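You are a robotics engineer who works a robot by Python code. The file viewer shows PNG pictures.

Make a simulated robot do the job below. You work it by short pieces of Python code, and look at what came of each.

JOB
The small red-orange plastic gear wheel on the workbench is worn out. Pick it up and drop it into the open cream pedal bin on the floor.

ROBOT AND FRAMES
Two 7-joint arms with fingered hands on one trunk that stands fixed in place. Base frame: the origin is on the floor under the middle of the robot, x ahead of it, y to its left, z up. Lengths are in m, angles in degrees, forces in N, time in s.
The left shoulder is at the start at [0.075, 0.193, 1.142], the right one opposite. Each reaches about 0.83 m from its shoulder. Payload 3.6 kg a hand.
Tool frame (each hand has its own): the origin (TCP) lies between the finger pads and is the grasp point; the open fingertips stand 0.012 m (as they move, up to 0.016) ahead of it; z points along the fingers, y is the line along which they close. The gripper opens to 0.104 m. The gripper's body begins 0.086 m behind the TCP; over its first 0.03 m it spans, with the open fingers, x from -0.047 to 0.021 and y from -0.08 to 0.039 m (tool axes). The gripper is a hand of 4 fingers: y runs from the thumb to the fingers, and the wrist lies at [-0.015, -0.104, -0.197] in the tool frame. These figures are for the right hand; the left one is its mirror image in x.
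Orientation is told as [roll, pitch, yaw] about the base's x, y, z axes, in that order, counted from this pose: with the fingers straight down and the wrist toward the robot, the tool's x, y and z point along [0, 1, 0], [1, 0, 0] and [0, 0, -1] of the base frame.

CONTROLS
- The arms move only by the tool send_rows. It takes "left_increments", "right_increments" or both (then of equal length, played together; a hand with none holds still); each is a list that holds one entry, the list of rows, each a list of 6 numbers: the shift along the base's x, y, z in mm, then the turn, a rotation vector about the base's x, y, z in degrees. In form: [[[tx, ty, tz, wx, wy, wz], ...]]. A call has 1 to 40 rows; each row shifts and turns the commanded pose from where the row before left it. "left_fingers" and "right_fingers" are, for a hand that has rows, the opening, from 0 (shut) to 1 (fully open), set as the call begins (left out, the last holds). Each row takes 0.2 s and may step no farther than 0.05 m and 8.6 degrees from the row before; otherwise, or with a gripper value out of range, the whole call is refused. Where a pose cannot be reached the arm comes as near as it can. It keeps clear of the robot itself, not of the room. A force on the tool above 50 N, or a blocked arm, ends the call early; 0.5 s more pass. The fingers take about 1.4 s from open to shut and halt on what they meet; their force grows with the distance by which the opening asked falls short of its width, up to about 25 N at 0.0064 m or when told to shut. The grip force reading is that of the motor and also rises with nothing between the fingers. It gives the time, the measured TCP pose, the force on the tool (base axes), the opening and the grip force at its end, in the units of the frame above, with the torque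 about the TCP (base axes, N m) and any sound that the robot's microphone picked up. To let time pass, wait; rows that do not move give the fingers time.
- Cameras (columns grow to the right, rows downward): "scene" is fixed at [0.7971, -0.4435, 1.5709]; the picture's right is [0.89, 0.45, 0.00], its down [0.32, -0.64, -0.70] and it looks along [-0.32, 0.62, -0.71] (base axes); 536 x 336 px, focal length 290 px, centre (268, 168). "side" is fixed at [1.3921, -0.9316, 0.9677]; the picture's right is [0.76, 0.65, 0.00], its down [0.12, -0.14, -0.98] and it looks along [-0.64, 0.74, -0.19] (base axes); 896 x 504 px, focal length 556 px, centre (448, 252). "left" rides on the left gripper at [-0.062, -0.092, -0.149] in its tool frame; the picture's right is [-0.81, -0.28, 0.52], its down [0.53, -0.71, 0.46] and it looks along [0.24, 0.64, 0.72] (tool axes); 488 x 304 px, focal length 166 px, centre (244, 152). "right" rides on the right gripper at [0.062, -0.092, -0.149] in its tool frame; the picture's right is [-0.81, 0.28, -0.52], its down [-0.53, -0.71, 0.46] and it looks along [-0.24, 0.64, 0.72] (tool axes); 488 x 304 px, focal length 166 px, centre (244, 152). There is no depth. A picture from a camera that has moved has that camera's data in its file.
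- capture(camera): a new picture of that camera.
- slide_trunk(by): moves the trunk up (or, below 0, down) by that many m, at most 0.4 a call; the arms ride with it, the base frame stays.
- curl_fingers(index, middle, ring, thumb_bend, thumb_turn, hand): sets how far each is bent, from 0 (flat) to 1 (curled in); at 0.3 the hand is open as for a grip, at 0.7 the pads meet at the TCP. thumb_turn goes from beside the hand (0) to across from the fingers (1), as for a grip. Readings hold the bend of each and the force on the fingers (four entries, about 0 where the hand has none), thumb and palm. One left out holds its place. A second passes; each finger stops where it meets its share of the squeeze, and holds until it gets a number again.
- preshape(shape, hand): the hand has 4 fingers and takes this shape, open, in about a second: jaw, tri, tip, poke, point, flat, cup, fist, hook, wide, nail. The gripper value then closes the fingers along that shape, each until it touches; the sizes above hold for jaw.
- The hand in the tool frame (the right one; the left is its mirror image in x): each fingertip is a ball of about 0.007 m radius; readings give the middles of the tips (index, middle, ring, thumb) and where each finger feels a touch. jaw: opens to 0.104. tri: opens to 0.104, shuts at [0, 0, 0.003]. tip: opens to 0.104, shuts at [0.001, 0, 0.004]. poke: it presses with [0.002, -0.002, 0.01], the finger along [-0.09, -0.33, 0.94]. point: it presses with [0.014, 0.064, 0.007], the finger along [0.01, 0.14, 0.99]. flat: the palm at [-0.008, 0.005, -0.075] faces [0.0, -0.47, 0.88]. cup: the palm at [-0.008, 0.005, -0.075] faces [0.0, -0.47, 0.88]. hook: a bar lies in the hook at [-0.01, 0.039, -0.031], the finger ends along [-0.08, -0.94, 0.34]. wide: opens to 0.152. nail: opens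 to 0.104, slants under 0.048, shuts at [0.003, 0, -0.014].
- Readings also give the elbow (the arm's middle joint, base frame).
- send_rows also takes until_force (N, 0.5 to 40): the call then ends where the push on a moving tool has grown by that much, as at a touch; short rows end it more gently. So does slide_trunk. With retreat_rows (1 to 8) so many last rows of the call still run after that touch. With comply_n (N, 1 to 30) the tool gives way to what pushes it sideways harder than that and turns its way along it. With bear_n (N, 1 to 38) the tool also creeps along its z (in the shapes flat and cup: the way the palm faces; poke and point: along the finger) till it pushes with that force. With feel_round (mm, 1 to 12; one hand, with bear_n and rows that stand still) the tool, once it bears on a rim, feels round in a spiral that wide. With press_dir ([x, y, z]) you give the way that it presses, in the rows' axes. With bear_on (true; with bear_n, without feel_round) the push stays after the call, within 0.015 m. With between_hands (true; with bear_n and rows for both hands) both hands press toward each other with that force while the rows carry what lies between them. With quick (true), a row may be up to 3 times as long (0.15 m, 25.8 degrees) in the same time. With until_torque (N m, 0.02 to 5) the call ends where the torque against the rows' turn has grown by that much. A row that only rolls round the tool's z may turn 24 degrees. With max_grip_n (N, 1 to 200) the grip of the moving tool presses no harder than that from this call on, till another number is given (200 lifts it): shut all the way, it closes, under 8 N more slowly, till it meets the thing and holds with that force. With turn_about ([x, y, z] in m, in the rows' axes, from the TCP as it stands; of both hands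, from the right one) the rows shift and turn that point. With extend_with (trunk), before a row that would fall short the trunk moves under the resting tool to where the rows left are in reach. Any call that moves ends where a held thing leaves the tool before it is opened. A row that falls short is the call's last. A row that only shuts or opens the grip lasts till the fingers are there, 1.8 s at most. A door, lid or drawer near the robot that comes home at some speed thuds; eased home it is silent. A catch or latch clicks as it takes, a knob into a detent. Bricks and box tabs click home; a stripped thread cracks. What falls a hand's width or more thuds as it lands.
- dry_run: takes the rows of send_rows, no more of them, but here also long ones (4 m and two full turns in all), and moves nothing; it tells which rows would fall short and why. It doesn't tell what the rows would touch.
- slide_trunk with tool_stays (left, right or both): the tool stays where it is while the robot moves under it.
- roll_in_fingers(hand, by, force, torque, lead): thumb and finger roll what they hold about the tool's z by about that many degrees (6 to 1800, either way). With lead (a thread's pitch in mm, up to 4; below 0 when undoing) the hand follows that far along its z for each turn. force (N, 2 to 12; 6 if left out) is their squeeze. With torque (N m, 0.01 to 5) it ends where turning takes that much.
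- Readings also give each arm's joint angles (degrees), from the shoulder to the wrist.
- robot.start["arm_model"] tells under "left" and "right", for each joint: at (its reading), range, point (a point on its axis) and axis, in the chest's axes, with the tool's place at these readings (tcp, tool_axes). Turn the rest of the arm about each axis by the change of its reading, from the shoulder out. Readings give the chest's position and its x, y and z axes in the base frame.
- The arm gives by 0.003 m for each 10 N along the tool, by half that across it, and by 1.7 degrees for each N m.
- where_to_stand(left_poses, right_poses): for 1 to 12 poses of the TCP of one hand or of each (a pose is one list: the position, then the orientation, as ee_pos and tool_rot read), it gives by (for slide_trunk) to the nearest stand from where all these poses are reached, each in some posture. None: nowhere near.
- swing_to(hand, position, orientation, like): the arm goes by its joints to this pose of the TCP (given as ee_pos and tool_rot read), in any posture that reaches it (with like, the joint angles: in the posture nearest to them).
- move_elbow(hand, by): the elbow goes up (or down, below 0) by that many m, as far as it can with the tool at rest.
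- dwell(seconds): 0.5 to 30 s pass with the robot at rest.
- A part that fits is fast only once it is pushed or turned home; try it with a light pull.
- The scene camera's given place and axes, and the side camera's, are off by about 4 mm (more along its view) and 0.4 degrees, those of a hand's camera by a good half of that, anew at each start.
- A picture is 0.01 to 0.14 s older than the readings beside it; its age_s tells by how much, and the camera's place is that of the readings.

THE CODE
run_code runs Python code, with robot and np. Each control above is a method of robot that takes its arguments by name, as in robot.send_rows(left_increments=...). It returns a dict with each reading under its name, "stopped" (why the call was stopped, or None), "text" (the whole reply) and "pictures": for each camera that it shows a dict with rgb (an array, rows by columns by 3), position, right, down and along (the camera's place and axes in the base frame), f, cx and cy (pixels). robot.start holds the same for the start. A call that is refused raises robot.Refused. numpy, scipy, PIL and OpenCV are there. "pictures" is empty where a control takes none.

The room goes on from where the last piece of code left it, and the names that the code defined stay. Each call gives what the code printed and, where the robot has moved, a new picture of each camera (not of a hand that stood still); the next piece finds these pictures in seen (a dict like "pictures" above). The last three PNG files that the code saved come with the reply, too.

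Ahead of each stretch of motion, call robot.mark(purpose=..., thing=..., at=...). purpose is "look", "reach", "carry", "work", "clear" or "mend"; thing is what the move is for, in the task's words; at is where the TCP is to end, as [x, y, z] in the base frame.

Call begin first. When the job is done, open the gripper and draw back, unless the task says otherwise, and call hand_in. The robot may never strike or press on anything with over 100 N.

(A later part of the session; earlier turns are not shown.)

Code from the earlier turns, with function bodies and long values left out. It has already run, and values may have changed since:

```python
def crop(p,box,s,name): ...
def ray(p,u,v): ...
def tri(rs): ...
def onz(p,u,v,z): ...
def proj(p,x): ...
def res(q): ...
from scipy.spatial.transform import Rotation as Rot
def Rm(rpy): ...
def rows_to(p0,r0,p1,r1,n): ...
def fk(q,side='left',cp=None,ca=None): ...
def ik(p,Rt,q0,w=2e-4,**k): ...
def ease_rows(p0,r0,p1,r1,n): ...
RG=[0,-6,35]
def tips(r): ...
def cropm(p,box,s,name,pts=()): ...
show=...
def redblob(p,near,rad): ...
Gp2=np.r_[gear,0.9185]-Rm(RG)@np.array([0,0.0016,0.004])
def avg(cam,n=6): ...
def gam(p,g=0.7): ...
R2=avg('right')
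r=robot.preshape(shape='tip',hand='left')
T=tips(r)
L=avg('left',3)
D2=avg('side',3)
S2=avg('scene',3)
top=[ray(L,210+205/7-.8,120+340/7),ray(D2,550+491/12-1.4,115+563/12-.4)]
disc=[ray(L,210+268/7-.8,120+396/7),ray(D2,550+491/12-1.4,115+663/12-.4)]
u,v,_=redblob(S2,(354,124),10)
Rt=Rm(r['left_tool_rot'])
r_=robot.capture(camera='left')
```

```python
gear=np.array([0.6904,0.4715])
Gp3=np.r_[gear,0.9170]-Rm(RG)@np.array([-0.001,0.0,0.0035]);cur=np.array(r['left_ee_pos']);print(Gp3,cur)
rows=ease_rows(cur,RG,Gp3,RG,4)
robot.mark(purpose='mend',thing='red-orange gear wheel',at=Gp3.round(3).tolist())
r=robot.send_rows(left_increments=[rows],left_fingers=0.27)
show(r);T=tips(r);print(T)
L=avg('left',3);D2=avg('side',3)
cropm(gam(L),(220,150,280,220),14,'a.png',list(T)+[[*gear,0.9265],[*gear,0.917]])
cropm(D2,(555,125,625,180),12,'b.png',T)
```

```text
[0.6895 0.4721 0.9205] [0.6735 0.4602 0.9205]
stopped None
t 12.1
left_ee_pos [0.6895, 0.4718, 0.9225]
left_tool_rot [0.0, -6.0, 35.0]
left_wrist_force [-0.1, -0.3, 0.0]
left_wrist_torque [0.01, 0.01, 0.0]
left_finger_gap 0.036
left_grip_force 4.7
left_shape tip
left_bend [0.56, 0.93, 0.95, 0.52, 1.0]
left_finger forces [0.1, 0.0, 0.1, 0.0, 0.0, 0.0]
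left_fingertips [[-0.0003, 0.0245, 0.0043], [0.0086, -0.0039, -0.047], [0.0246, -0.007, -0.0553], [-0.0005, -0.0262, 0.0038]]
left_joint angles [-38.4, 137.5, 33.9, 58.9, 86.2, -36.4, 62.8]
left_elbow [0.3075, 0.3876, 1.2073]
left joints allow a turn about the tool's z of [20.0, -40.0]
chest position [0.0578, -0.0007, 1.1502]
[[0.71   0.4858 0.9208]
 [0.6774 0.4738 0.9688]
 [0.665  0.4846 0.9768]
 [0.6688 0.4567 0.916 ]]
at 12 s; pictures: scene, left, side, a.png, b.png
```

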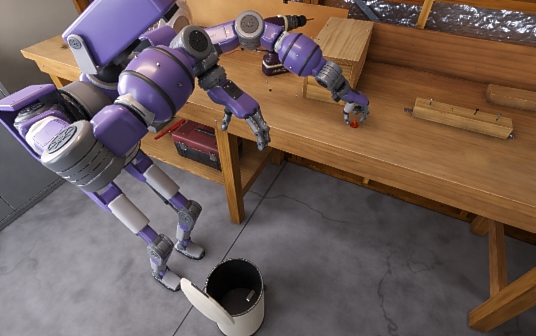

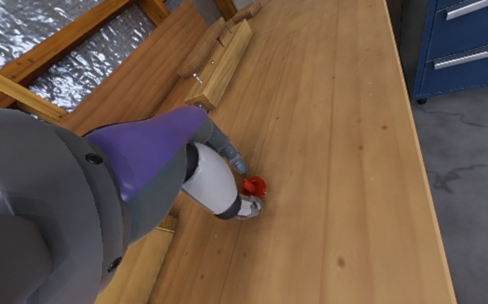

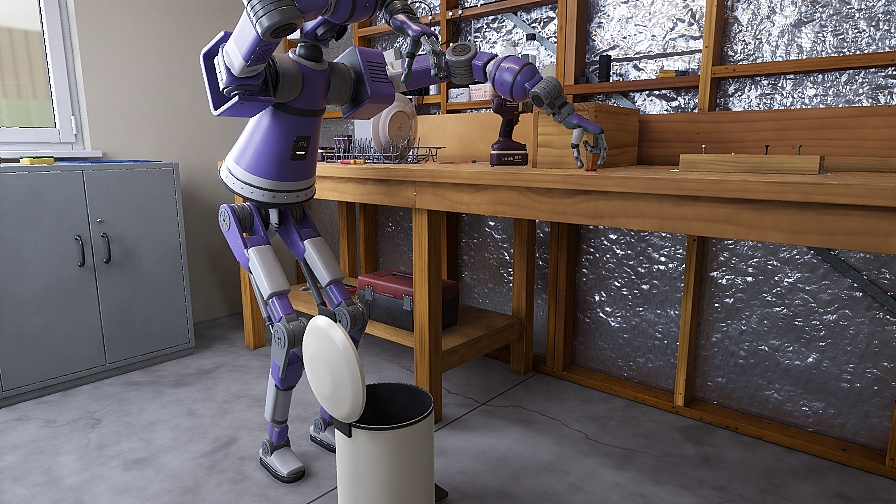

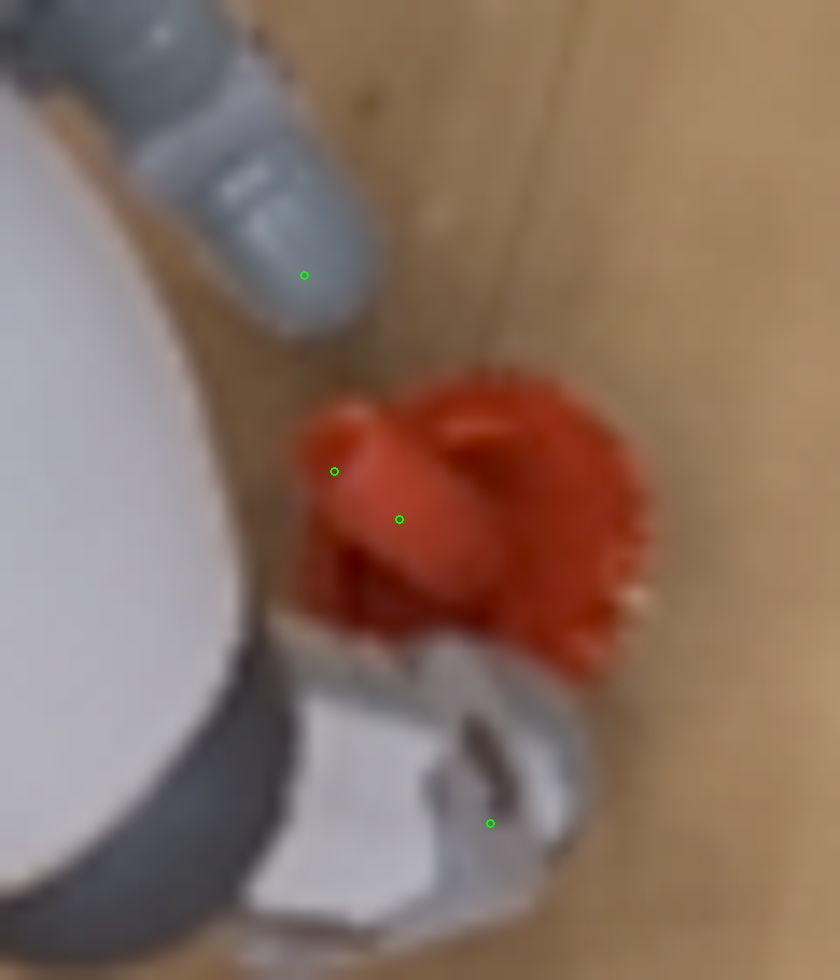

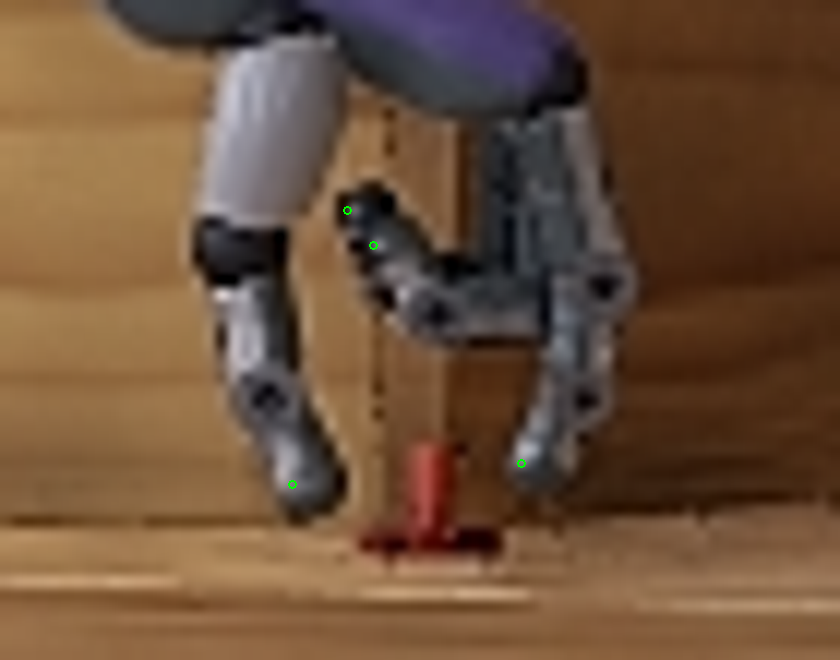

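```python
robot.mark(purpose='reach',thing='red-orange gear wheel',at=[0.69,0.472,0.92])
r=robot.send_rows(left_increments=[[[0,0,-2.5,0,0,0],[0,0,0,0,0,0]]],left_fingers=0,max_grip_n=6)
show(r);T=tips(r);print(T)
L=avg('left',3);D2=avg('side',3)
cropm(gam(L),(220,150,280,220),14,'a.png',list(T))
cropm(D2,(555,125,625,180),12,'b.png',T)
```

```text
stopped None
t 13.1
left_ee_pos [0.6898, 0.4718, 0.9202]
left_tool_rot [0.0, -6.0, 35.0]
left_wrist_force [0.7, -0.3, 0.2]
left_wrist_torque [0.0, -0.01, 0.01]
left_finger_gap 0.0124
left_grip_force 0.1
left_shape tip
left_bend [0.65, 0.93, 0.95, 0.64, 1.0]
left_finger forces [0.1, 0.0, 0.0, 0.0, 0.0, 0.1]
left_fingertips [[-0.0006, 0.0118, 0.0045], [0.0079, -0.0037, -0.0467], [0.0246, -0.007, -0.0553], [0.0004, -0.0146, 0.0029]]
left_joint angles [-38.7, 137.6, 33.8, 58.9, 86.0, -36.2, 63.1]
left_elbow [0.309, 0.3925, 1.2086]
left joints allow a turn about the tool's z of [20.0, -40.0]
chest position [0.0578, -0.0006, 1.1502]
[[0.7001 0.4783 0.917 ]
 [0.6783 0.4734 0.9663]
 [0.6653 0.4846 0.9745]
 [0.6779 0.464  0.9158]]
at 13 s; pictures: scene, left, side, a.png, b.png
```

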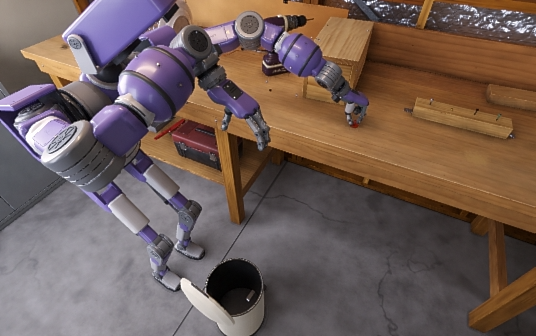

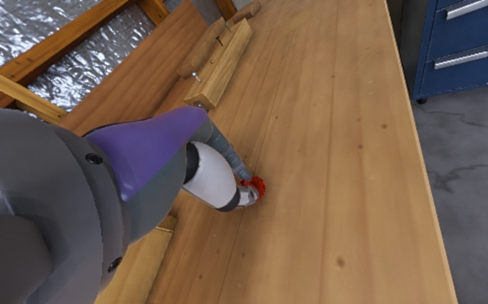

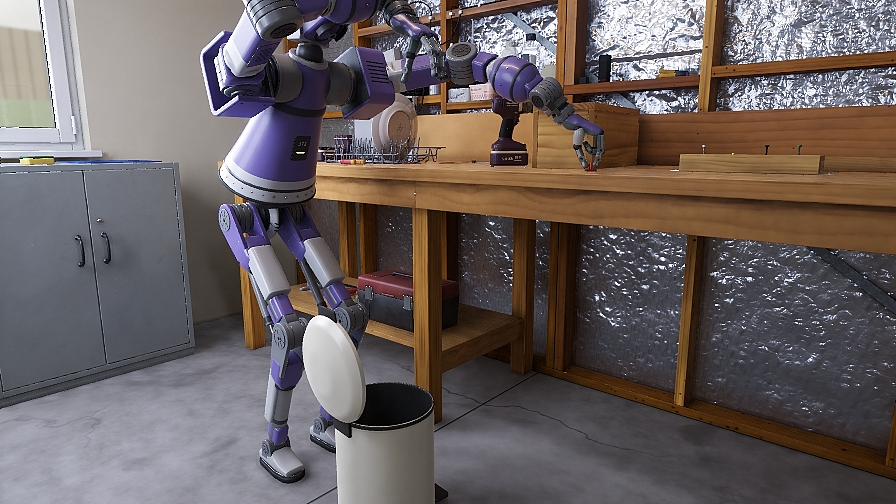

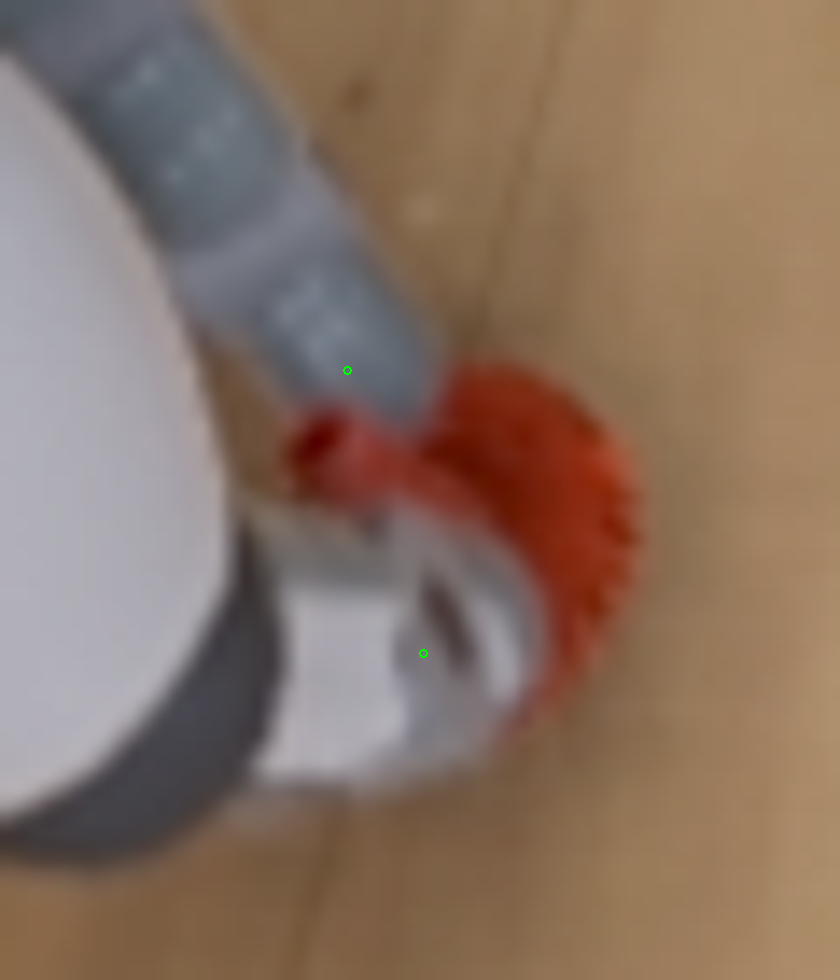

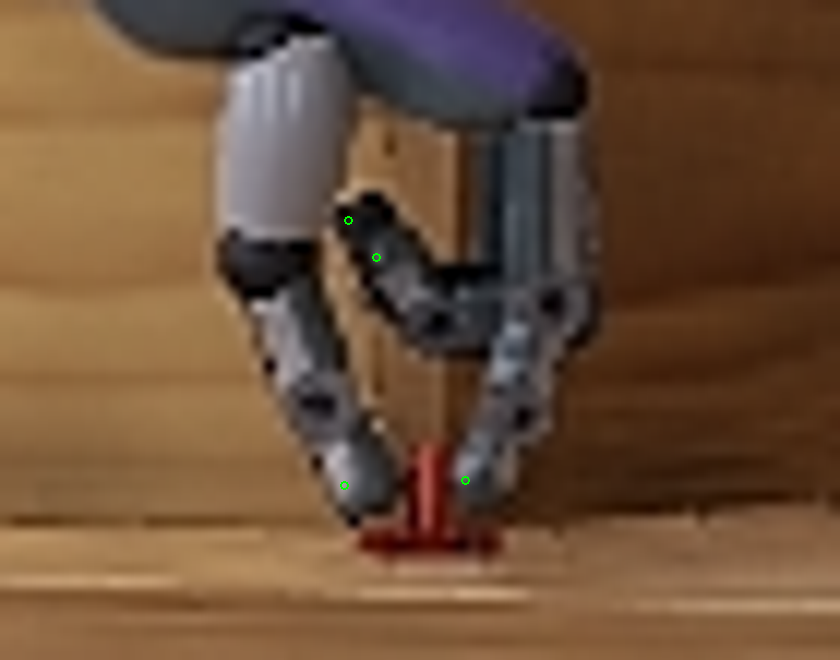

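```python
r=robot.dwell(seconds=0.7)
show(r);T=tips(r);print(T)
L=avg('left',3);D2=avg('side',3)
cropm(gam(L),(220,150,280,220),14,'a.png',list(T))
cropm(D2,(555,125,625,180),12,'b.png',T)
```

```text
stopped None
t 13.9
left_ee_pos [0.6897, 0.4718, 0.9202]
left_tool_rot [0.0, -6.0, 35.0]
left_wrist_force [-0.4, -0.4, 0.3]
left_mean force [0.25, -0.26, 0.32]
left_wrist_torque [-0.02, -0.03, 0.02]
left_finger_gap 0.0029
left_grip_force 6.4
left_shape tip
left_bend [0.69, 0.95, 0.97, 0.68, 1.0]
left_finger forces [5.4, 0.0, 0.0, 0.0, 5.5, 0.1]
left_fingertips [[-0.0012, 0.007, 0.0043], [0.0078, -0.0033, -0.0502], [0.0254, -0.0068, -0.0572], [0.0002, -0.0109, 0.0037]]
left_touch [[0.0003, 0.0024, 0.004], None, None, [0.0005, -0.005, 0.0027]]
left_joint angles [-38.7, 137.6, 33.8, 58.9, 86.0, -36.2, 63.1]
left_elbow [0.309, 0.3925, 1.2086]
chest position [0.0578, -0.0006, 1.1502]
[[0.6965 0.4751 0.9167]
 [0.6782 0.4733 0.9698]
 [0.6647 0.4853 0.9764]
 [0.681  0.466  0.9154]]
at 14 s; pictures: scene, left, side, a.png, b.png
```

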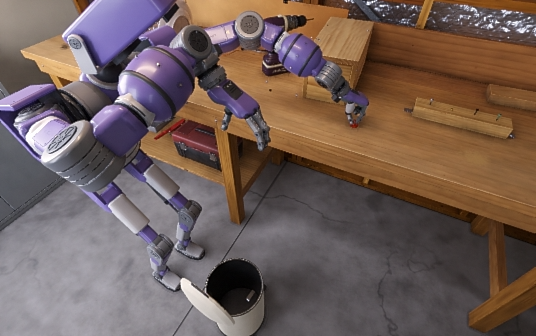

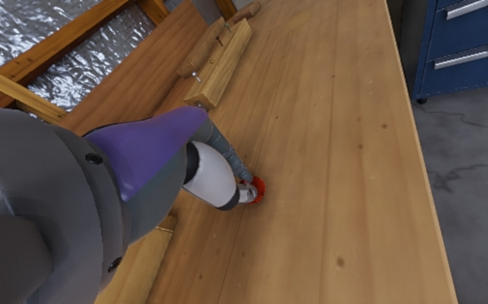

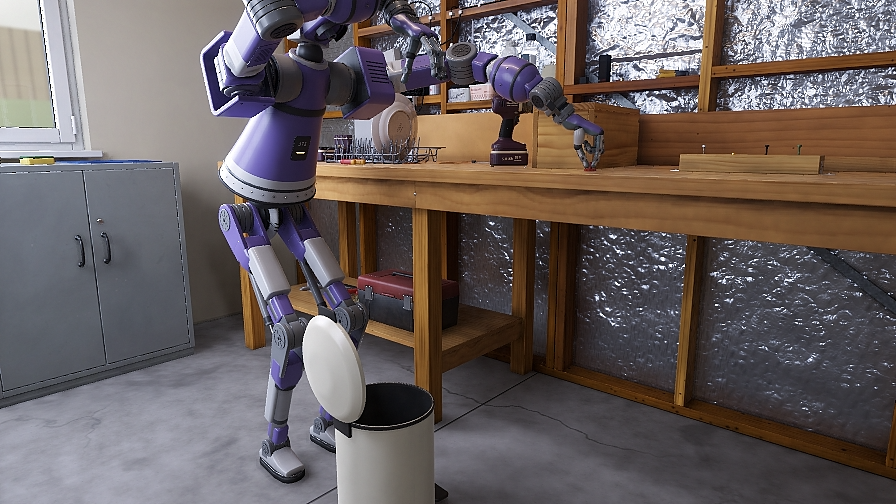

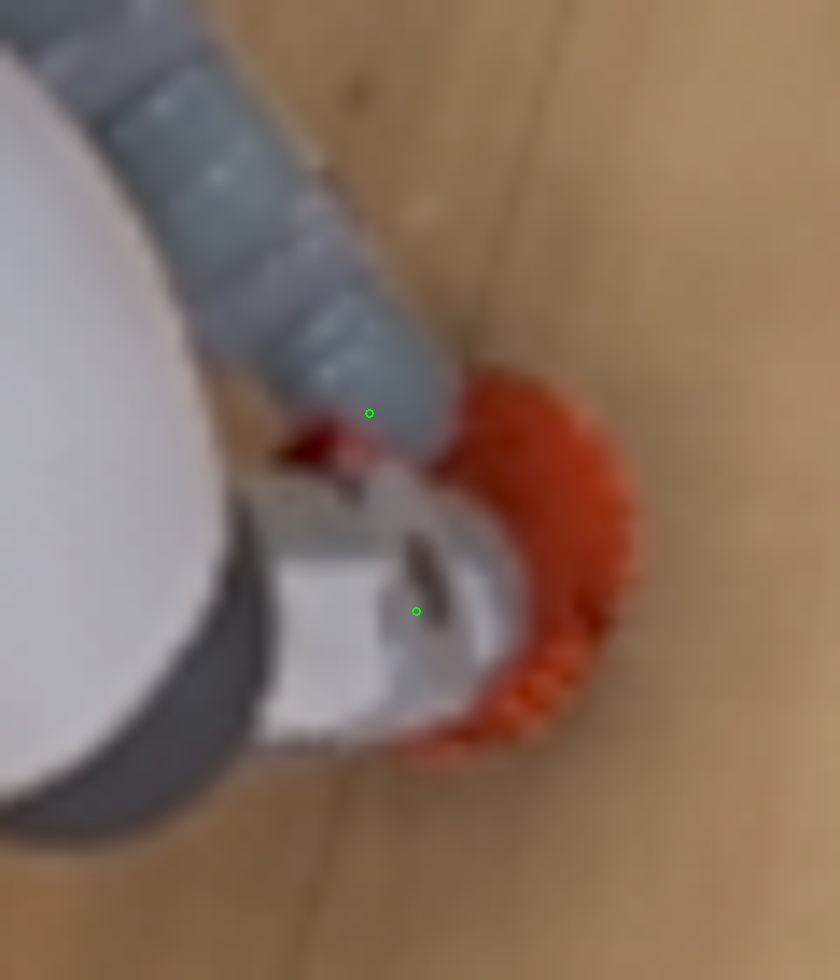

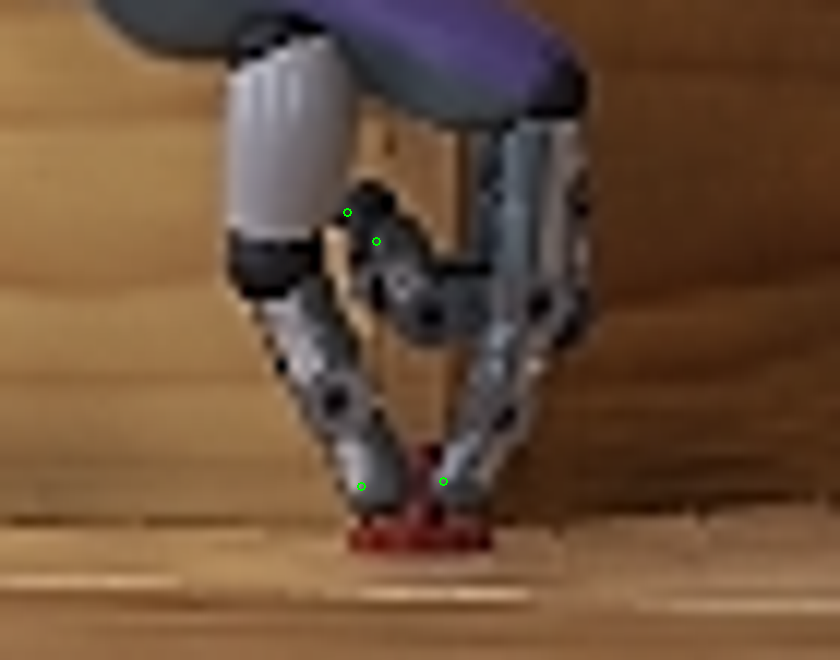

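```python
from scipy.interpolate import CubicSpline,PchipInterpolator
cur=np.array(r['left_ee_pos'])
W=np.array([[*cur,0,-6,35],
 [0.685,0.462,0.962,0,-6,34],
 [0.655,0.36,0.985,0,-6,27],
 [0.605,0.22,0.945,0,-6,14],
 [0.535,0.085,0.80,0,-6,-5],
 [0.465,-0.015,0.62,0,-6,-22],
 [0.437,-0.047,0.51,0,-6,-28]])
dist=np.r_[0,np.cumsum(np.linalg.norm(np.diff(W[:,:3],axis=0),axis=1))];print(dist)
cs=CubicSpline(dist,W,bc_type='natural')
steps=np.r_[8,14,22,30,np.full(17,38),32,24,16,8].astype(float);steps*=dist[-1]/steps.sum()
PP=cs(np.r_[0,np.cumsum(steps)])
def rows_of(PP):
    return [[*map(float,(b[:3]-a[:3])*1000),*map(float,Rot.from_matrix(Rm(b[3:])@Rm(a[3:]).T).as_rotvec(degrees=True))] for a,b in zip(PP[:-1],PP[1:])]
rows=rows_of(PP)
print(robot.dry_run(left_increments=[rows])['text'])
def segpts(a,b,n=10): return a+np.outer(np.linspace(0,1,n),b-a)
def benchd(X):
    dy=np.maximum(0.335-X[:,1],0);dz=np.maximum(X[:,2]-0.902,0);return np.hypot(dy,dz).min()
_,_,rp=fk(r['right_joint angles'],'right');RT=np.array(r['right_ee_pos'])
RX=np.vstack([segpts(rp[3],rp[5]),segpts(rp[5],RT+[0.06,0,0]),segpts(rp[5],RT-[0.06,0,0]),[[0.4045,0.0824,1.2704]]])
q=np.array(r['left_joint angles'])
for i,p in enumerate(PP):
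    q,e,pts=ik(p[:3],Rm(p[3:]),q)
    cam=p[:3]+Rm(p[3:])@np.array([-0.062,-0.092,-0.149])
    X=np.vstack([segpts(pts[1],pts[3]),segpts(pts[3],pts[5]),segpts(pts[5],p[:3]),[cam]])
    print(i,p.round(3),q.round(0),round(e,3),'el',pts[3].round(3),'bench arm',round(benchd(X[:20]),3),'hand',round(benchd(X[20:]),3),'R',round(np.linalg.norm(X[:,None]-RX[None],axis=2).min(),3))
```

```text
[0.     0.0432 0.152  0.3059 0.516  0.7335 0.8515]
left hand would fall short: row 17, 18, 19, 20, 21, 22, 23, 24, 25 (row 17: joint 1, 2 at its end (1 is at the shoulder); short by 0.042 m and 3.0 degrees; another posture of the arm reaches the last pose; with extend_with the robot looks for a place from which the rows are in reach)
left fingertips at the last pose, as now bent (base frame): [[0.443, -0.051, 0.507], [0.433, -0.036, 0.559], [0.437, -0.018, 0.567], [0.428, -0.042, 0.506]]
0 [ 0.69   0.472  0.92   0.    -6.    35.   ] [-38. 138.  34.  59.  86. -36.  63.] 0.0 el [0.308 0.391 1.206] bench arm 0.203 hand 0.018 R 0.31
1 [ 0.689  0.471  0.929  0.    -6.    34.85 ] [-37. 137.  34.  60.  86. -37.  62.] 0.0 el [0.306 0.392 1.211] bench arm 0.213 hand 0.027 R 0.311
2 [ 0.688  0.468  0.945  0.    -6.    34.553] [-35. 137.  34.  61.  87. -39.  61.] 0.0 el [0.302 0.394 1.219] bench arm 0.228 hand 0.043 R 0.312
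3 [ 0.684  0.46   0.965  0.    -6.    33.869] [-32. 136.  34.  64.  87. -41.  61.] 0.0 el [0.295 0.396 1.231] bench arm 0.248 hand 0.063 R 0.314
4 [ 0.678  0.438  0.981  0.    -6.    32.317] [-27. 136.  33.  70.  84. -43.  64.] 0.0 el [0.287 0.397 1.246] bench arm 0.264 hand 0.079 R 0.315
5 [ 0.666  0.397  0.987  0.    -6.    29.573] [-23. 136.  32.  79.  80. -44.  70.] 0.0 el [0.279 0.397 1.262] bench arm 0.27 hand 0.085 R 0.274
6 [ 0.652  0.352  0.984  0.    -6.    26.38 ] [-21. 137.  32.  87.  75. -46.  77.] 0.0 el [0.276 0.393 1.272] bench arm 0.269 hand 0.082 R 0.231
7 [ 0.639  0.31   0.978  0.    -6.    23.064] [-20. 138.  33.  94.  71. -47.  83.] 0.0 el [0.278 0.388 1.278] bench arm 0.268 hand 0.08 R 0.192
8 [ 0.626  0.273  0.969  0.    -6.    19.666] [-20. 140.  34. 100.  67. -47.  88.] 0.0 el [0.282 0.381 1.28 ] bench arm 0.268 hand 0.091 R 0.16
9 [ 0.613  0.239  0.956  0.    -6.    16.186] [-21. 141.  35. 104.  63. -48.  93.] 0.0 el [0.288 0.375 1.279] bench arm 0.265 hand 0.11 R 0.136
10 [ 0.6    0.208  0.937  0.    -6.    12.625] [-24. 143.  37. 108.  58. -48.  98.] 0.0 el [0.298 0.367 1.274] bench arm 0.261 hand 0.131 R 0.123
11 [ 0.587  0.18   0.914  0.    -6.     8.994] [-27. 144.  38. 111.  52. -49. 103.] 0.0 el [0.31  0.359 1.263] bench arm 0.254 hand 0.156 R 0.119
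12 [ 0.573  0.153  0.887  0.    -6.     5.319] [-32. 146.  40. 113.  46. -50. 107.] 0.0 el [0.323 0.35  1.248] bench arm 0.247 hand 0.182 R 0.118
13 [ 0.56   0.127  0.858  0.    -6.     1.63 ] [-38. 147.  43. 114.  39. -53. 109.] 0.0 el [0.336 0.345 1.22 ] bench arm 0.235 hand 0.205 R 0.132
14 [ 0.546  0.104  0.826  0.    -6.    -2.045] [-47. 147.  48. 114.  33. -56. 108.] 0.0 el [0.346 0.344 1.182] bench arm 0.216 hand 0.222 R 0.15
15 [ 0.532  0.081  0.794  0.    -6.    -5.679] [-57. 147.  54. 113.  27. -58. 105.] 0.0 el [0.35  0.342 1.139] bench arm 0.192 hand 0.236 R 0.168
16 [ 0.518  0.059  0.762  0.    -6.    -9.235] [-66. 147.  59. 111.  21. -59. 101.] 0.003 el [0.347 0.341 1.096] bench arm 0.163 hand 0.242 R 0.192
17 [  0.505   0.039   0.729   0.     -6.    -12.656] [-66. 147.  55. 112.  16. -54. 105.] 0.024 el [0.346 0.342 1.094] bench arm 0.153 hand 0.228 R 0.215
18 [  0.491   0.02    0.696   0.     -6.    -15.885] [-66. 147.  51. 112.  10. -49. 108.] 0.048 el [0.346 0.343 1.093] bench arm 0.143 hand 0.215 R 0.234
19 [  0.479   0.003   0.662   0.     -6.    -18.864] [-66. 147.  47. 111.   5. -45. 111.] 0.074 el [0.345 0.344 1.091] bench arm 0.134 hand 0.204 R 0.25
20 [  0.467  -0.012   0.627   0.     -6.    -21.534] [-66. 147.  44. 111.   0. -41. 114.] 0.103 el [0.344 0.345 1.09 ] bench arm 0.126 hand 0.193 R 0.263
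21 [  0.457  -0.025   0.59    0.     -6.    -23.853] [-66. 147.  41. 110.  -4. -38. 117.] 0.133 el [0.343 0.346 1.089] bench arm 0.118 hand 0.183 R 0.274
22 [  0.448  -0.034   0.558   0.     -6.    -25.589] [-66. 147.  39. 110.  -8. -36. 119.] 0.16 el [0.343 0.346 1.089] bench arm 0.112 hand 0.175 R 0.282
23 [  0.443  -0.041   0.534   0.     -6.    -26.811] [-66. 147.  38. 109. -10. -34. 121.] 0.181 el [0.342 0.347 1.088] bench arm 0.107 hand 0.169 R 0.288
24 [  0.439  -0.045   0.518   0.     -6.    -27.605] [-66. 147.  37. 109. -12. -33. 122.] 0.195 el [0.342 0.347 1.088] bench arm 0.105 hand 0.165 R 0.291
25 [  0.437  -0.047   0.51    0.     -6.    -28.   ] [-66. 147.  36. 109. -13. -33. 122.] 0.202 el [0.342 0.347 1.088] bench arm 0.103 hand 0.163 R 0.293
at 14 s; pictures: scene, side
```

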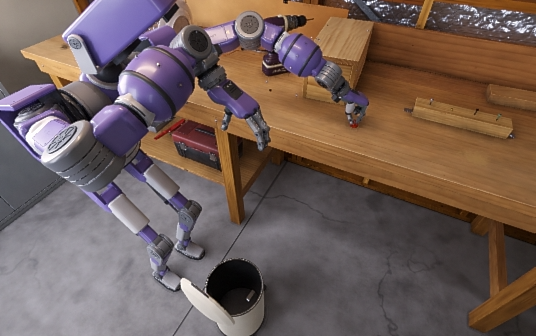

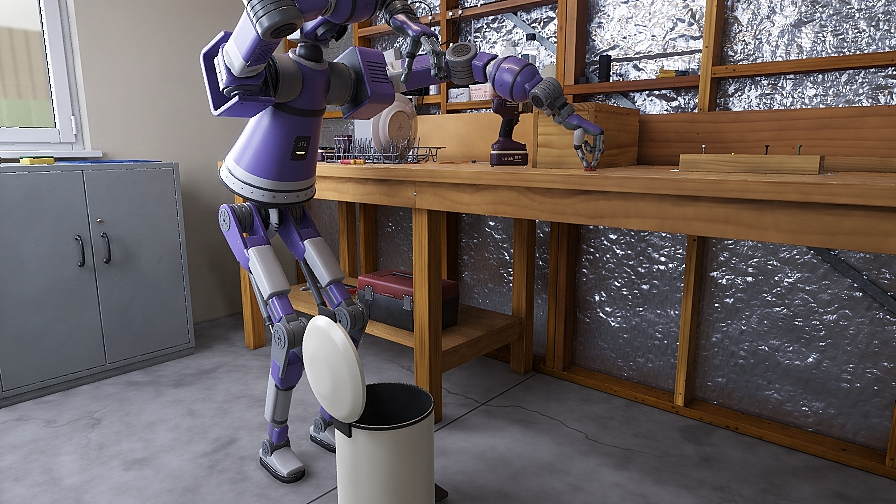

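```python
def mkpath(W,vmax=0.04,ease_in=(8,14,22,30),ease_out=(32,24,16,8)):
    W=np.array(W,float)
    dist=np.r_[0,np.cumsum(np.linalg.norm(np.diff(W[:,:3],axis=0),axis=1))]
    cs=CubicSpline(dist,W,bc_type='natural')
    n=max(0,int(np.ceil((dist[-1]*1000-sum(ease_in)-sum(ease_out))/(vmax*1000))))
    steps=np.r_[ease_in,np.full(n,vmax*1000),ease_out].astype(float);steps*=dist[-1]/steps.sum()
    return cs(np.r_[0,np.cumsum(steps)])
c0=[*cur,0,-6,35]
END=[0.437,-0.047,0.52,0,-6,-28]
for via in ([0.48,0.28,1.0],[0.42,0.28,1.0],[0.38,0.30,1.0],[0.34,0.28,0.98],[0.42,0.25,0.92],[0.36,0.24,0.9]):
  for yaw in (0,25):
    W=[c0,[0.68,0.462,0.962,0,-6,34],[0.58,0.38,1.0,0,-6,(34+yaw)/2],via+[0,-6,yaw],[(via[0]+0.43)/2,0.12,0.78,0,-6,(yaw-28)/2],END]
    PP=mkpath(W);t=robot.dry_run(left_increments=[rows_of(PP)])['text']
    print(via,yaw,len(PP),t.split('\n')[0][:230])
```

```text
[0.48, 0.28, 1.0] 0 28 left hand would fall short: row 20, 21, 22, 23, 24, 25, 26, 27 (row 20: joint 1, 2 at its end (1 is at the shoulder); short by 0.038 m and 1.0 degrees; another posture of the arm reaches the last pose; with extend_with the robot l
[0.48, 0.28, 1.0] 25 28 left hand would fall short: row 19, 20, 21, 22, 23, 24, 25, 26, 27 (row 19: joint 1, 2 at its end (1 is at the shoulder); short by 0.012 m and 1.0 degrees; another posture of the arm reaches the last pose; with extend_with the rob
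[0.42, 0.28, 1.0] 0 29 left hand would fall short: row 12, 13, 14, 15, 23, 24, 25, 26, 27, 28 (row 12: joint 4 at its end (1 is at the shoulder); short by 0.011 m and 1.0 degrees; another posture of the arm reaches the last pose; with extend_with the ro
[0.42, 0.28, 1.0] 25 29 left hand would fall short: row 12, 13, 14, 15, 23, 24, 25, 26, 27, 28 (row 12: joint 4 at its end (1 is at the shoulder); short by 0.027 m and 2.0 degrees; another posture of the arm reaches the last pose; with extend_with the ro
[0.38, 0.3, 1.0] 0 30 left hand would fall short: row 12, 13, 14, 15, 16 (row 12: joint 4 at its end (1 is at the shoulder); short by 0.021 m and 1.0 degrees; another posture of the arm reaches the last pose; with extend_with the robot looks for a plac
[0.38, 0.3, 1.0] 25 30 left hand would fall short: row 11, 12, 13, 14, 15, 16, 24, 25, 26, 27, 28, 29 (row 11: joint 4 at its end (1 is at the shoulder); short by 0.01 m and 0.0 degrees; another posture of the arm reaches the last pose; with extend_with
[0.34, 0.28, 0.98] 0 31 left hand would fall short: row 12, 13, 14, 15, 16 (row 12: joint 4 at its end (1 is at the shoulder); short by 0.034 m and 1.0 degrees; another posture of the arm reaches the last pose; with extend_with the robot looks for a plac
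[0.34, 0.28, 0.98] 25 31 left hand would fall short: row 11, 12, 13, 14, 15, 16, 25, 26, 27, 28, 29, 30 (row 11: joint 4 at its end (1 is at the shoulder); short by 0.015 m and 0.0 degrees; another posture of the arm reaches the last pose; with extend_wit
[0.42, 0.25, 0.92] 0 28 left hand would fall short: row 12, 13, 21, 22, 23, 24, 25, 26, 27 (row 12: joint 4 at its end (1 is at the shoulder); short by 0.005 m and 0.0 degrees; another posture of the arm reaches the last pose; with extend_with the robot 
[0.42, 0.25, 0.92] 25 28 left hand would fall short: row 12, 13, 20, 21, 22, 23, 24, 25, 26, 27 (row 12: joint 4 at its end (1 is at the shoulder); short by 0.013 m and 1.0 degrees; another posture of the arm reaches the last pose; with extend_with the ro
[0.36, 0.24, 0.9] 0 29 left hand would fall short: row 11, 12, 13, 14, 15, 23, 24, 25, 26, 27, 28 (row 11: joint 4 at its end (1 is at the shoulder); short by 0.005 m and 0.0 degrees; another posture of the arm reaches the last pose; with extend_with th
[0.36, 0.24, 0.9] 25 29 left hand would fall short: row 11, 12, 13, 14, 15, 23, 24, 25, 26, 27, 28 (row 11: joint 4 at its end (1 is at the shoulder); short by 0.014 m and 0.0 degrees; another posture of the arm reaches the last pose; with extend_with th
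at 14 s; pictures: scene, side
```

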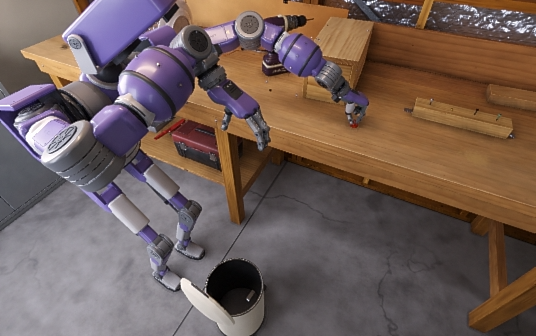

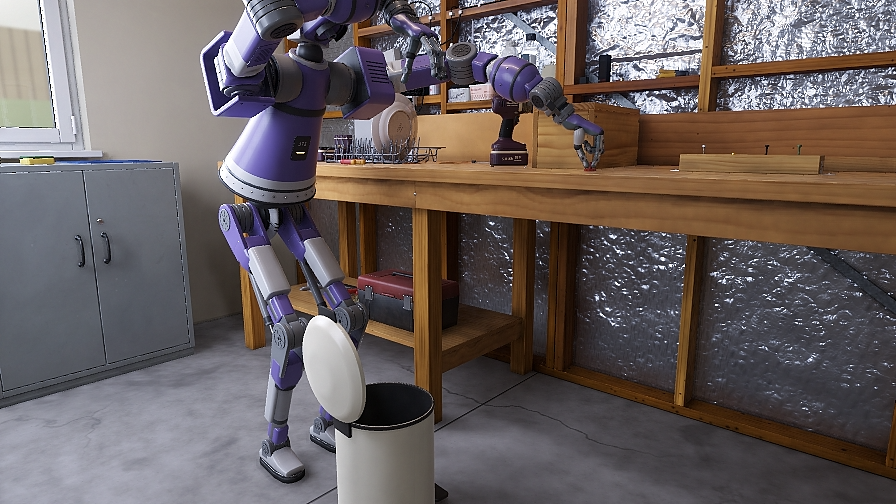

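```python
def clear(q):
    x,Rr,pts=fk(q)
    cam=x+Rr@np.array([-0.062,-0.092,-0.149])
    A=np.vstack([segpts(pts[1],pts[3]),segpts(pts[3],pts[5])]);H=np.vstack([segpts(pts[5],x),[cam]])
    X=np.vstack([A,H])
    box=np.linalg.norm(np.maximum(0,np.maximum(np.array([0.43,0.585,0.9])-X,X-np.array([0.64,1.05,1.09]))),axis=1).min()
    return x,pts[3],benchd(A),benchd(H),np.linalg.norm(X[:,None]-RX[None],axis=2).min(),box
def follow(PP,q,pr=True):
    out=[]
    for i,p in enumerate(PP):
        q,e,pts=ik(p[:3],Rm(p[3:]),q);c=clear(q);out.append((q,e,c))
        if pr:print(i,p.round(2),q.round(0),round(e,3),'el',c[1].round(3),np.round(c[2:],3))
    return out
q_now=np.array(r['left_joint angles'])
W=[c0,[0.68,0.462,0.962,0,-6,34],[0.58,0.38,1.0,0,-6,17],[0.38,0.30,1.0,0,-6,0],[0.405,0.12,0.78,0,-6,-14],END]
o=follow(mkpath(W),q_now)
print()
# normal branch, elbow forward
B=[0.53,0.085,0.81,0,-6,-5]
qB,e,pts=ik(np.array(B[:3]),Rm(B[3:]),np.array([125,30,-128,113,27,-58,105.]));print(qB,e)
o=follow(mkpath([B,[0.465,-0.015,0.63,0,-6,-22],END]),qB)
```

```text
0 [ 0.69  0.47  0.92  0.   -6.   35.  ] [-38. 138.  34.  59.  86. -36.  63.] 0.0 el [0.308 0.391 1.206] [0.203 0.018 0.31  0.124]
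1 [ 0.69  0.47  0.93  0.   -6.   34.93] [-37. 137.  34.  60.  86. -37.  63.] 0.0 el [0.306 0.392 1.211] [0.212 0.026 0.311 0.124]
2 [ 0.69  0.47  0.94  0.   -6.   34.75] [-35. 137.  34.  62.  86. -39.  62.] 0.0 el [0.301 0.394 1.219] [0.226 0.04  0.313 0.126]
3 [ 0.68  0.46  0.96  0.   -6.   34.01] [-31. 136.  33.  65.  85. -40.  62.] 0.0 el [0.292 0.399 1.232] [0.245 0.06  0.317 0.129]
4 [ 0.67  0.45  0.98  0.   -6.   31.63] [-26. 133.  32.  72.  83. -42.  63.] 0.0 el [0.275 0.408 1.247] [0.264 0.078 0.324 0.139]
5 [ 0.64  0.42  0.99  0.   -6.   26.6 ] [-18. 129.  31.  84.  79. -43.  64.] 0.0 el [0.247 0.425 1.26 ] [0.276 0.091 0.301 0.161]
6 [ 0.61  0.4   1.    0.   -6.   20.65] [-11. 124.  29.  96.  74. -45.  65.] 0.0 el [0.216 0.444 1.262] [0.277 0.096 0.283 0.189]
7 [ 0.57  0.37  1.    0.   -6.   15.11] [ -4. 117.  27. 107.  70. -48.  64.] 0.0 el [0.182 0.464 1.254] [0.275 0.099 0.251 0.213]
8 [ 0.52  0.35  1.01  0.   -6.   10.68] [  5. 109.  25. 118.  67. -54.  60.] 0.0 el [0.146 0.484 1.23 ] [0.27  0.104 0.23  0.231]
9 [ 0.48  0.34  1.01  0.   -6.    7.2 ] [ 13.  97.  25. 127.  66. -64.  54.] 0.0 el [0.115 0.5   1.179] [0.254 0.108 0.22  0.246]
10 [ 0.44  0.33  1.01  0.   -6.    4.43] [ 14.  85.  32. 135.  66. -75.  48.] 0.0 el [0.095 0.504 1.12 ] [0.218 0.11  0.222 0.257]
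11 [ 0.41  0.32  1.01  0.   -6.    2.13] [ 13.  76.  38. 142.  67. -83.  45.] 0.0 el [0.081 0.499 1.079] [0.177 0.109 0.231 0.271]
12 [ 0.38  0.3   1.    0.   -6.    0.09] [ 12.  73.  40. 144.  69. -85.  42.] 0.012 el [0.074 0.496 1.063] [0.161 0.105 0.239 0.281]
13 [ 0.37  0.28  0.98  0.   -6.   -1.91] [ 13.  72.  37. 144.  69. -83.  40.] 0.027 el [0.073 0.494 1.057] [0.155 0.095 0.244 0.29 ]
14 [ 0.36  0.26  0.96  0.   -6.   -3.9 ] [ 15.  73.  27. 144.  66. -79.  41.] 0.038 el [0.08  0.494 1.055] [0.153 0.083 0.248 0.303]
15 [ 0.36  0.24  0.93  0.   -6.   -5.88] [ 22.  78.   8. 144.  58. -70.  47.] 0.043 el [0.095 0.498 1.075] [0.173 0.086 0.241 0.301]
16 [ 0.37  0.21  0.9   0.   -6.   -7.85] [ 54.  79. -36. 144.  44. -66.  57.] 0.041 el [0.128 0.495 1.079] [0.177 0.11  0.226 0.297]
17 [ 0.38  0.18  0.86  0.   -6.   -9.8 ] [ 74.  73. -66. 144.  29. -67.  67.] 0.029 el [0.164 0.483 1.064] [0.148 0.137 0.227 0.284]
18 [  0.39   0.15   0.83   0.    -6.   -11.72] [ 73.  66. -75. 144.  16. -71.  72.] 0.006 el [0.184 0.466 1.034] [0.12  0.162 0.242 0.273]
19 [  0.4    0.13   0.79   0.    -6.   -13.62] [ 70.  59. -78. 138.  10. -71.  72.] 0.0 el [0.2   0.444 1.003] [0.088 0.178 0.256 0.269]
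20 [  0.41   0.1    0.75   0.    -6.   -15.48] [ 69.  52. -80. 131.   6. -68.  71.] 0.0 el [0.212 0.421 0.976] [0.061 0.191 0.263 0.272]
21 [  0.42   0.08   0.72   0.    -6.   -17.32] [ 67.  46. -82. 123.   3. -65.  71.] 0.0 el [0.22  0.398 0.954] [0.041 0.208 0.276 0.281]
22 [  0.43   0.05   0.68   0.    -6.   -19.14] [ 66.  41. -84. 115.  -0. -61.  71.] 0.0 el [0.226 0.375 0.936] [0.026 0.227 0.295 0.293]
23 [  0.43   0.03   0.65   0.    -6.   -20.94] [ 64.  36. -85. 107.  -3. -56.  71.] 0.0 el [0.23  0.352 0.919] [0.015 0.245 0.317 0.308]
24 [  0.43   0.01   0.62   0.    -6.   -22.72] [ 63.  31. -86.  98.  -6. -52.  72.] 0.0 el [0.232 0.327 0.905] [0.009 0.262 0.341 0.326]
25 [  0.43  -0.01   0.58   0.    -6.   -24.48] [ 62.  26. -87.  89.  -8. -47.  72.] 0.0 el [0.232 0.3   0.892] [0.035 0.278 0.36  0.347]
26 [  0.44  -0.02   0.56   0.    -6.   -25.89] [ 61.  21. -87.  81. -10. -42.  73.] 0.0 el [0.231 0.277 0.882] [0.058 0.291 0.37  0.367]
27 [  0.44  -0.04   0.54   0.    -6.   -26.95] [ 60.  18. -87.  74. -12. -39.  74.] 0.0 el [0.23  0.258 0.876] [0.077 0.301 0.367 0.384]
28 [  0.44  -0.04   0.53   0.    -6.   -27.65] [ 60.  15. -87.  69. -14. -36.  75.] 0.0 el [0.229 0.245 0.872] [0.09  0.307 0.364 0.396]
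29 [  0.44  -0.05   0.52   0.    -6.   -28.  ] [ 59.  14. -87.  67. -14. -35.  75.] 0.0 el [0.228 0.237 0.871] [0.098 0.31  0.362 0.403]

[ 126.9696   33.448  -127.4294  115.1642   28.9818  -58.7943  106.1634] 4.809703074376199e-07
0 [ 0.53  0.08  0.81  0.   -6.   -5.  ] [ 127.   33. -127.  115.   29.  -59.  106.] 0.0 el [0.348 0.345 1.155] [0.204 0.235 0.157 0.262]
1 [ 0.53  0.08  0.8   0.   -6.   -5.66] [ 126.   33. -128.  115.   28.  -59.  107.] 0.0 el [0.35  0.342 1.151] [0.201 0.237 0.161 0.263]
2 [ 0.52  0.07  0.79  0.   -6.   -6.82] [ 124.   32. -128.  114.   26.  -59.  107.] 0.0 el [0.353 0.337 1.143] [0.196 0.24  0.168 0.265]
3 [ 0.52  0.06  0.78  0.   -6.   -8.63] [ 122.   30. -128.  113.   23.  -58.  108.] 0.0 el [0.357 0.329 1.13 ] [0.188 0.245 0.178 0.269]
4 [  0.51   0.05   0.75   0.    -6.   -11.06] [ 118.   28. -128.  111.   20.  -58.  109.] 0.0 el [0.361 0.317 1.113] [0.179 0.25  0.193 0.277]
5 [  0.5    0.03   0.72   0.    -6.   -14.19] [ 113.   25. -129.  108.   15.  -57.  110.] 0.0 el [0.364 0.301 1.088] [0.167 0.26  0.209 0.291]
6 [  0.48   0.01   0.69   0.    -6.   -17.15] [ 109.   21. -129.  104.   11.  -56.  111.] 0.0 el [0.364 0.285 1.063] [0.156 0.271 0.225 0.307]
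7 [  0.47  -0.     0.66   0.    -6.   -19.87] [ 104.   18. -130.   99.    7.  -54.  112.] 0.0 el [0.361 0.269 1.038] [0.146 0.281 0.239 0.324]
8 [  0.46  -0.02   0.63   0.    -6.   -22.29] [  99.   15. -131.   93.    3.  -52.  113.] 0.0 el [0.355 0.252 1.013] [0.138 0.29  0.252 0.341]
9 [  0.45  -0.03   0.59   0.    -6.   -24.38] [  94.   12. -131.   86.   -1.  -49.  114.] 0.0 el [0.345 0.236 0.987] [0.13  0.298 0.264 0.359]
10 [  0.45  -0.04   0.56   0.    -6.   -25.89] [  90.   10. -132.   79.   -4.  -46.  116.] 0.0 el [0.334 0.222 0.966] [0.13  0.303 0.273 0.375]
11 [  0.44  -0.04   0.54   0.    -6.   -26.96] [  86.    8. -132.   73.   -7.  -43.  117.] 0.0 el [0.324 0.211 0.951] [0.133 0.307 0.278 0.389]
12 [  0.44  -0.05   0.53   0.    -6.   -27.65] [  84.    6. -132.   69.   -9.  -42.  118.] 0.0 el [0.316 0.203 0.94 ] [0.137 0.309 0.282 0.398]
13 [  0.44  -0.05   0.52   0.    -6.   -28.  ] [  83.    5. -132.   67.  -10.  -41.  118.] 0.0 el [0.312 0.199 0.935] [0.14  0.31  0.284 0.403]
at 14 s; pictures: none, as the robot has not moved
```

```python
def swing(qa,qb,pr=False):
    xa,xb=fk(qa)[0],fk(qb)[0];u=(xb-xa)/np.linalg.norm(xb-xa)
    M=[]
    for s in np.linspace(0,1,21):
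        q=qa+(qb-qa)*s;c=clear(q);x=c[0]
        t=np.clip((x-xa)@u,0,np.linalg.norm(xb-xa));dev=np.linalg.norm(x-xa-t*u)
        tilt=np.degrees(np.arccos(-fk(q)[1][2,2]))
        M.append([*c[2:],dev,tilt])
        if pr:print(round(s,2),x.round(3),'el',c[1].round(3),np.round(M[-1],3))
    M=np.array(M);return np.r_[M[:,:4].min(0),M[:,4:].max(0)]
As={'lift':[0.675,0.455,0.975,0,-6,33],'a1':[0.60,0.36,1.0,0,-6,20],'a2':[0.54,0.32,1.0,0,-6,12],'a3':[0.48,0.30,1.0,0,-6,6],'a4':[0.52,0.24,0.97,0,-6,6],'a5':[0.46,0.25,0.97,0,-6,0]}
Bs={'b0':([0.55,0.15,0.88,0,-6,0],[135,40,-125,115,40,-55,104]),'b1':([0.53,0.085,0.81,0,-6,-5],[127,33,-127,115,29,-59,106]),'b2':([0.48,0.01,0.69,0,-6,-17],[109,21,-129,104,11,-56,111]),'b3':(END,[90,5,-140,67,-10,-41,128])}
QA={}
for an,A in As.items():
    qa=follow(mkpath([c0,[0.685,0.465,0.95,0,-6,34],A]),q_now,False)[-1][0];QA[an]=qa
    for bn,(B,g) in Bs.items():
        qb,e,_=ik(np.array(B[:3]),Rm(B[3:]),np.array(g,float))
        print(an,qa.round(0),bn,qb.round(0),'arm,hand,R,box,dev,tilt',swing(qa,qb).round(3))
```

```text
lift [-28. 135.  33.  68.  85. -42.  62.] b0 [ 139.   44. -129.  118.   41.  -56.   97.] arm,hand,R,box,dev,tilt [ 0.082  0.     0.122  0.     0.314 22.278]
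lift [-28. 135.  33.  68.  85. -42.  62.] b1 [ 127.   34. -127.  115.   29.  -59.  106.] arm,hand,R,box,dev,tilt [ 0.022  0.     0.157  0.     0.35  21.691]
lift [-28. 135.  33.  68.  85. -42.  62.] b2 [ 108.   21. -129.  104.   11.  -57.  112.] arm,hand,R,box,dev,tilt [ 0.     0.     0.225  0.     0.427 19.494]
lift [-28. 135.  33.  68.  85. -42.  62.] b3 [  86.    2. -141.   67.   -8.  -41.  127.] arm,hand,R,box,dev,tilt [ 0.     0.     0.261  0.     0.57  22.811]
a1 [-10. 126.  29. 101.  71. -47.  72.] b0 [ 139.   44. -129.  118.   41.  -56.   97.] arm,hand,R,box,dev,tilt [ 0.12   0.     0.122  0.073  0.201 24.751]
a1 [-10. 126.  29. 101.  71. -47.  72.] b1 [ 127.   34. -127.  115.   29.  -59.  106.] arm,hand,R,box,dev,tilt [ 0.07   0.     0.157  0.068  0.232 24.532]
a1 [-10. 126.  29. 101.  71. -47.  72.] b2 [ 108.   21. -129.  104.   11.  -57.  112.] arm,hand,R,box,dev,tilt [ 0.     0.     0.225  0.05   0.294 21.619]
a1 [-10. 126.  29. 101.  71. -47.  72.] b3 [  86.    2. -141.   67.   -8.  -41.  127.] arm,hand,R,box,dev,tilt [ 0.     0.     0.248  0.011  0.414 22.052]
a2 [ -2. 118.  27. 117.  65. -51.  72.] b0 [ 139.   44. -129.  118.   41.  -56.   97.] arm,hand,R,box,dev,tilt [ 0.143  0.     0.121  0.166  0.13  25.968]
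a2 [ -2. 118.  27. 117.  65. -51.  72.] b1 [ 127.   34. -127.  115.   29.  -59.  106.] arm,hand,R,box,dev,tilt [ 0.102  0.     0.157  0.163  0.157 26.369]
a2 [ -2. 118.  27. 117.  65. -51.  72.] b2 [ 108.   21. -129.  104.   11.  -57.  112.] arm,hand,R,box,dev,tilt [ 0.033  0.     0.208  0.147  0.208 24.025]
a2 [ -2. 118.  27. 117.  65. -51.  72.] b3 [  86.    2. -141.   67.   -8.  -41.  127.] arm,hand,R,box,dev,tilt [ 0.     0.     0.208  0.105  0.312 24.222]
a3 [  9. 106.  24. 131.  63. -58.  66.] b0 [ 139.   44. -129.  118.   41.  -56.   97.] arm,hand,R,box,dev,tilt [ 0.164  0.032  0.115  0.22   0.069 26.031]
a3 [  9. 106.  24. 131.  63. -58.  66.] b1 [ 127.   34. -127.  115.   29.  -59.  106.] arm,hand,R,box,dev,tilt [ 0.125  0.014  0.144  0.226  0.087 27.202]
a3 [  9. 106.  24. 131.  63. -58.  66.] b2 [ 108.   21. -129.  104.   11.  -57.  112.] arm,hand,R,box,dev,tilt [ 0.061  0.     0.197  0.229  0.126 26.021]
a3 [  9. 106.  24. 131.  63. -58.  66.] b3 [  86.    2. -141.   67.   -8.  -41.  127.] arm,hand,R,box,dev,tilt [ 0.     0.     0.197  0.195  0.206 27.063]
a4 [-10. 125.  32. 126.  56. -52.  87.] b0 [ 139.   44. -129.  118.   41.  -56.   97.] arm,hand,R,box,dev,tilt [ 0.142  0.     0.122  0.187  0.166 26.821]
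a4 [-10. 125.  32. 126.  56. -52.  87.] b1 [ 127.   34. -127.  115.   29.  -59.  106.] arm,hand,R,box,dev,tilt [ 0.104  0.     0.149  0.185  0.178 27.391]
a4 [-10. 125.  32. 126.  56. -52.  87.] b2 [ 108.   21. -129.  104.   11.  -57.  112.] arm,hand,R,box,dev,tilt [ 0.035  0.     0.149  0.168  0.229 25.108]
a4 [-10. 125.  32. 126.  56. -52.  87.] b3 [  86.    2. -141.   67.   -8.  -41.  127.] arm,hand,R,box,dev,tilt [ 0.     0.     0.149  0.126  0.338 24.784]
a5 [  1. 111.  26. 138.  55. -55.  76.] b0 [ 139.   44. -129.  118.   41.  -56.   97.] arm,hand,R,box,dev,tilt [ 0.157  0.034  0.117  0.22   0.075 27.256]
a5 [  1. 111.  26. 138.  55. -55.  76.] b1 [ 127.   34. -127.  115.   29.  -59.  106.] arm,hand,R,box,dev,tilt [ 0.119  0.023  0.148  0.226  0.093 28.708]
a5 [  1. 111.  26. 138.  55. -55.  76.] b2 [ 108.   21. -129.  104.   11.  -57.  112.] arm,hand,R,box,dev,tilt [ 0.056  0.005  0.188  0.252  0.133 27.677]
a5 [  1. 111.  26. 138.  55. -55.  76.] b3 [  86.    2. -141.   67.   -8.  -41.  127.] arm,hand,R,box,dev,tilt [ 0.     0.     0.188  0.215  0.216 28.496]
at 14 s; pictures: none, as the robot has not moved
```

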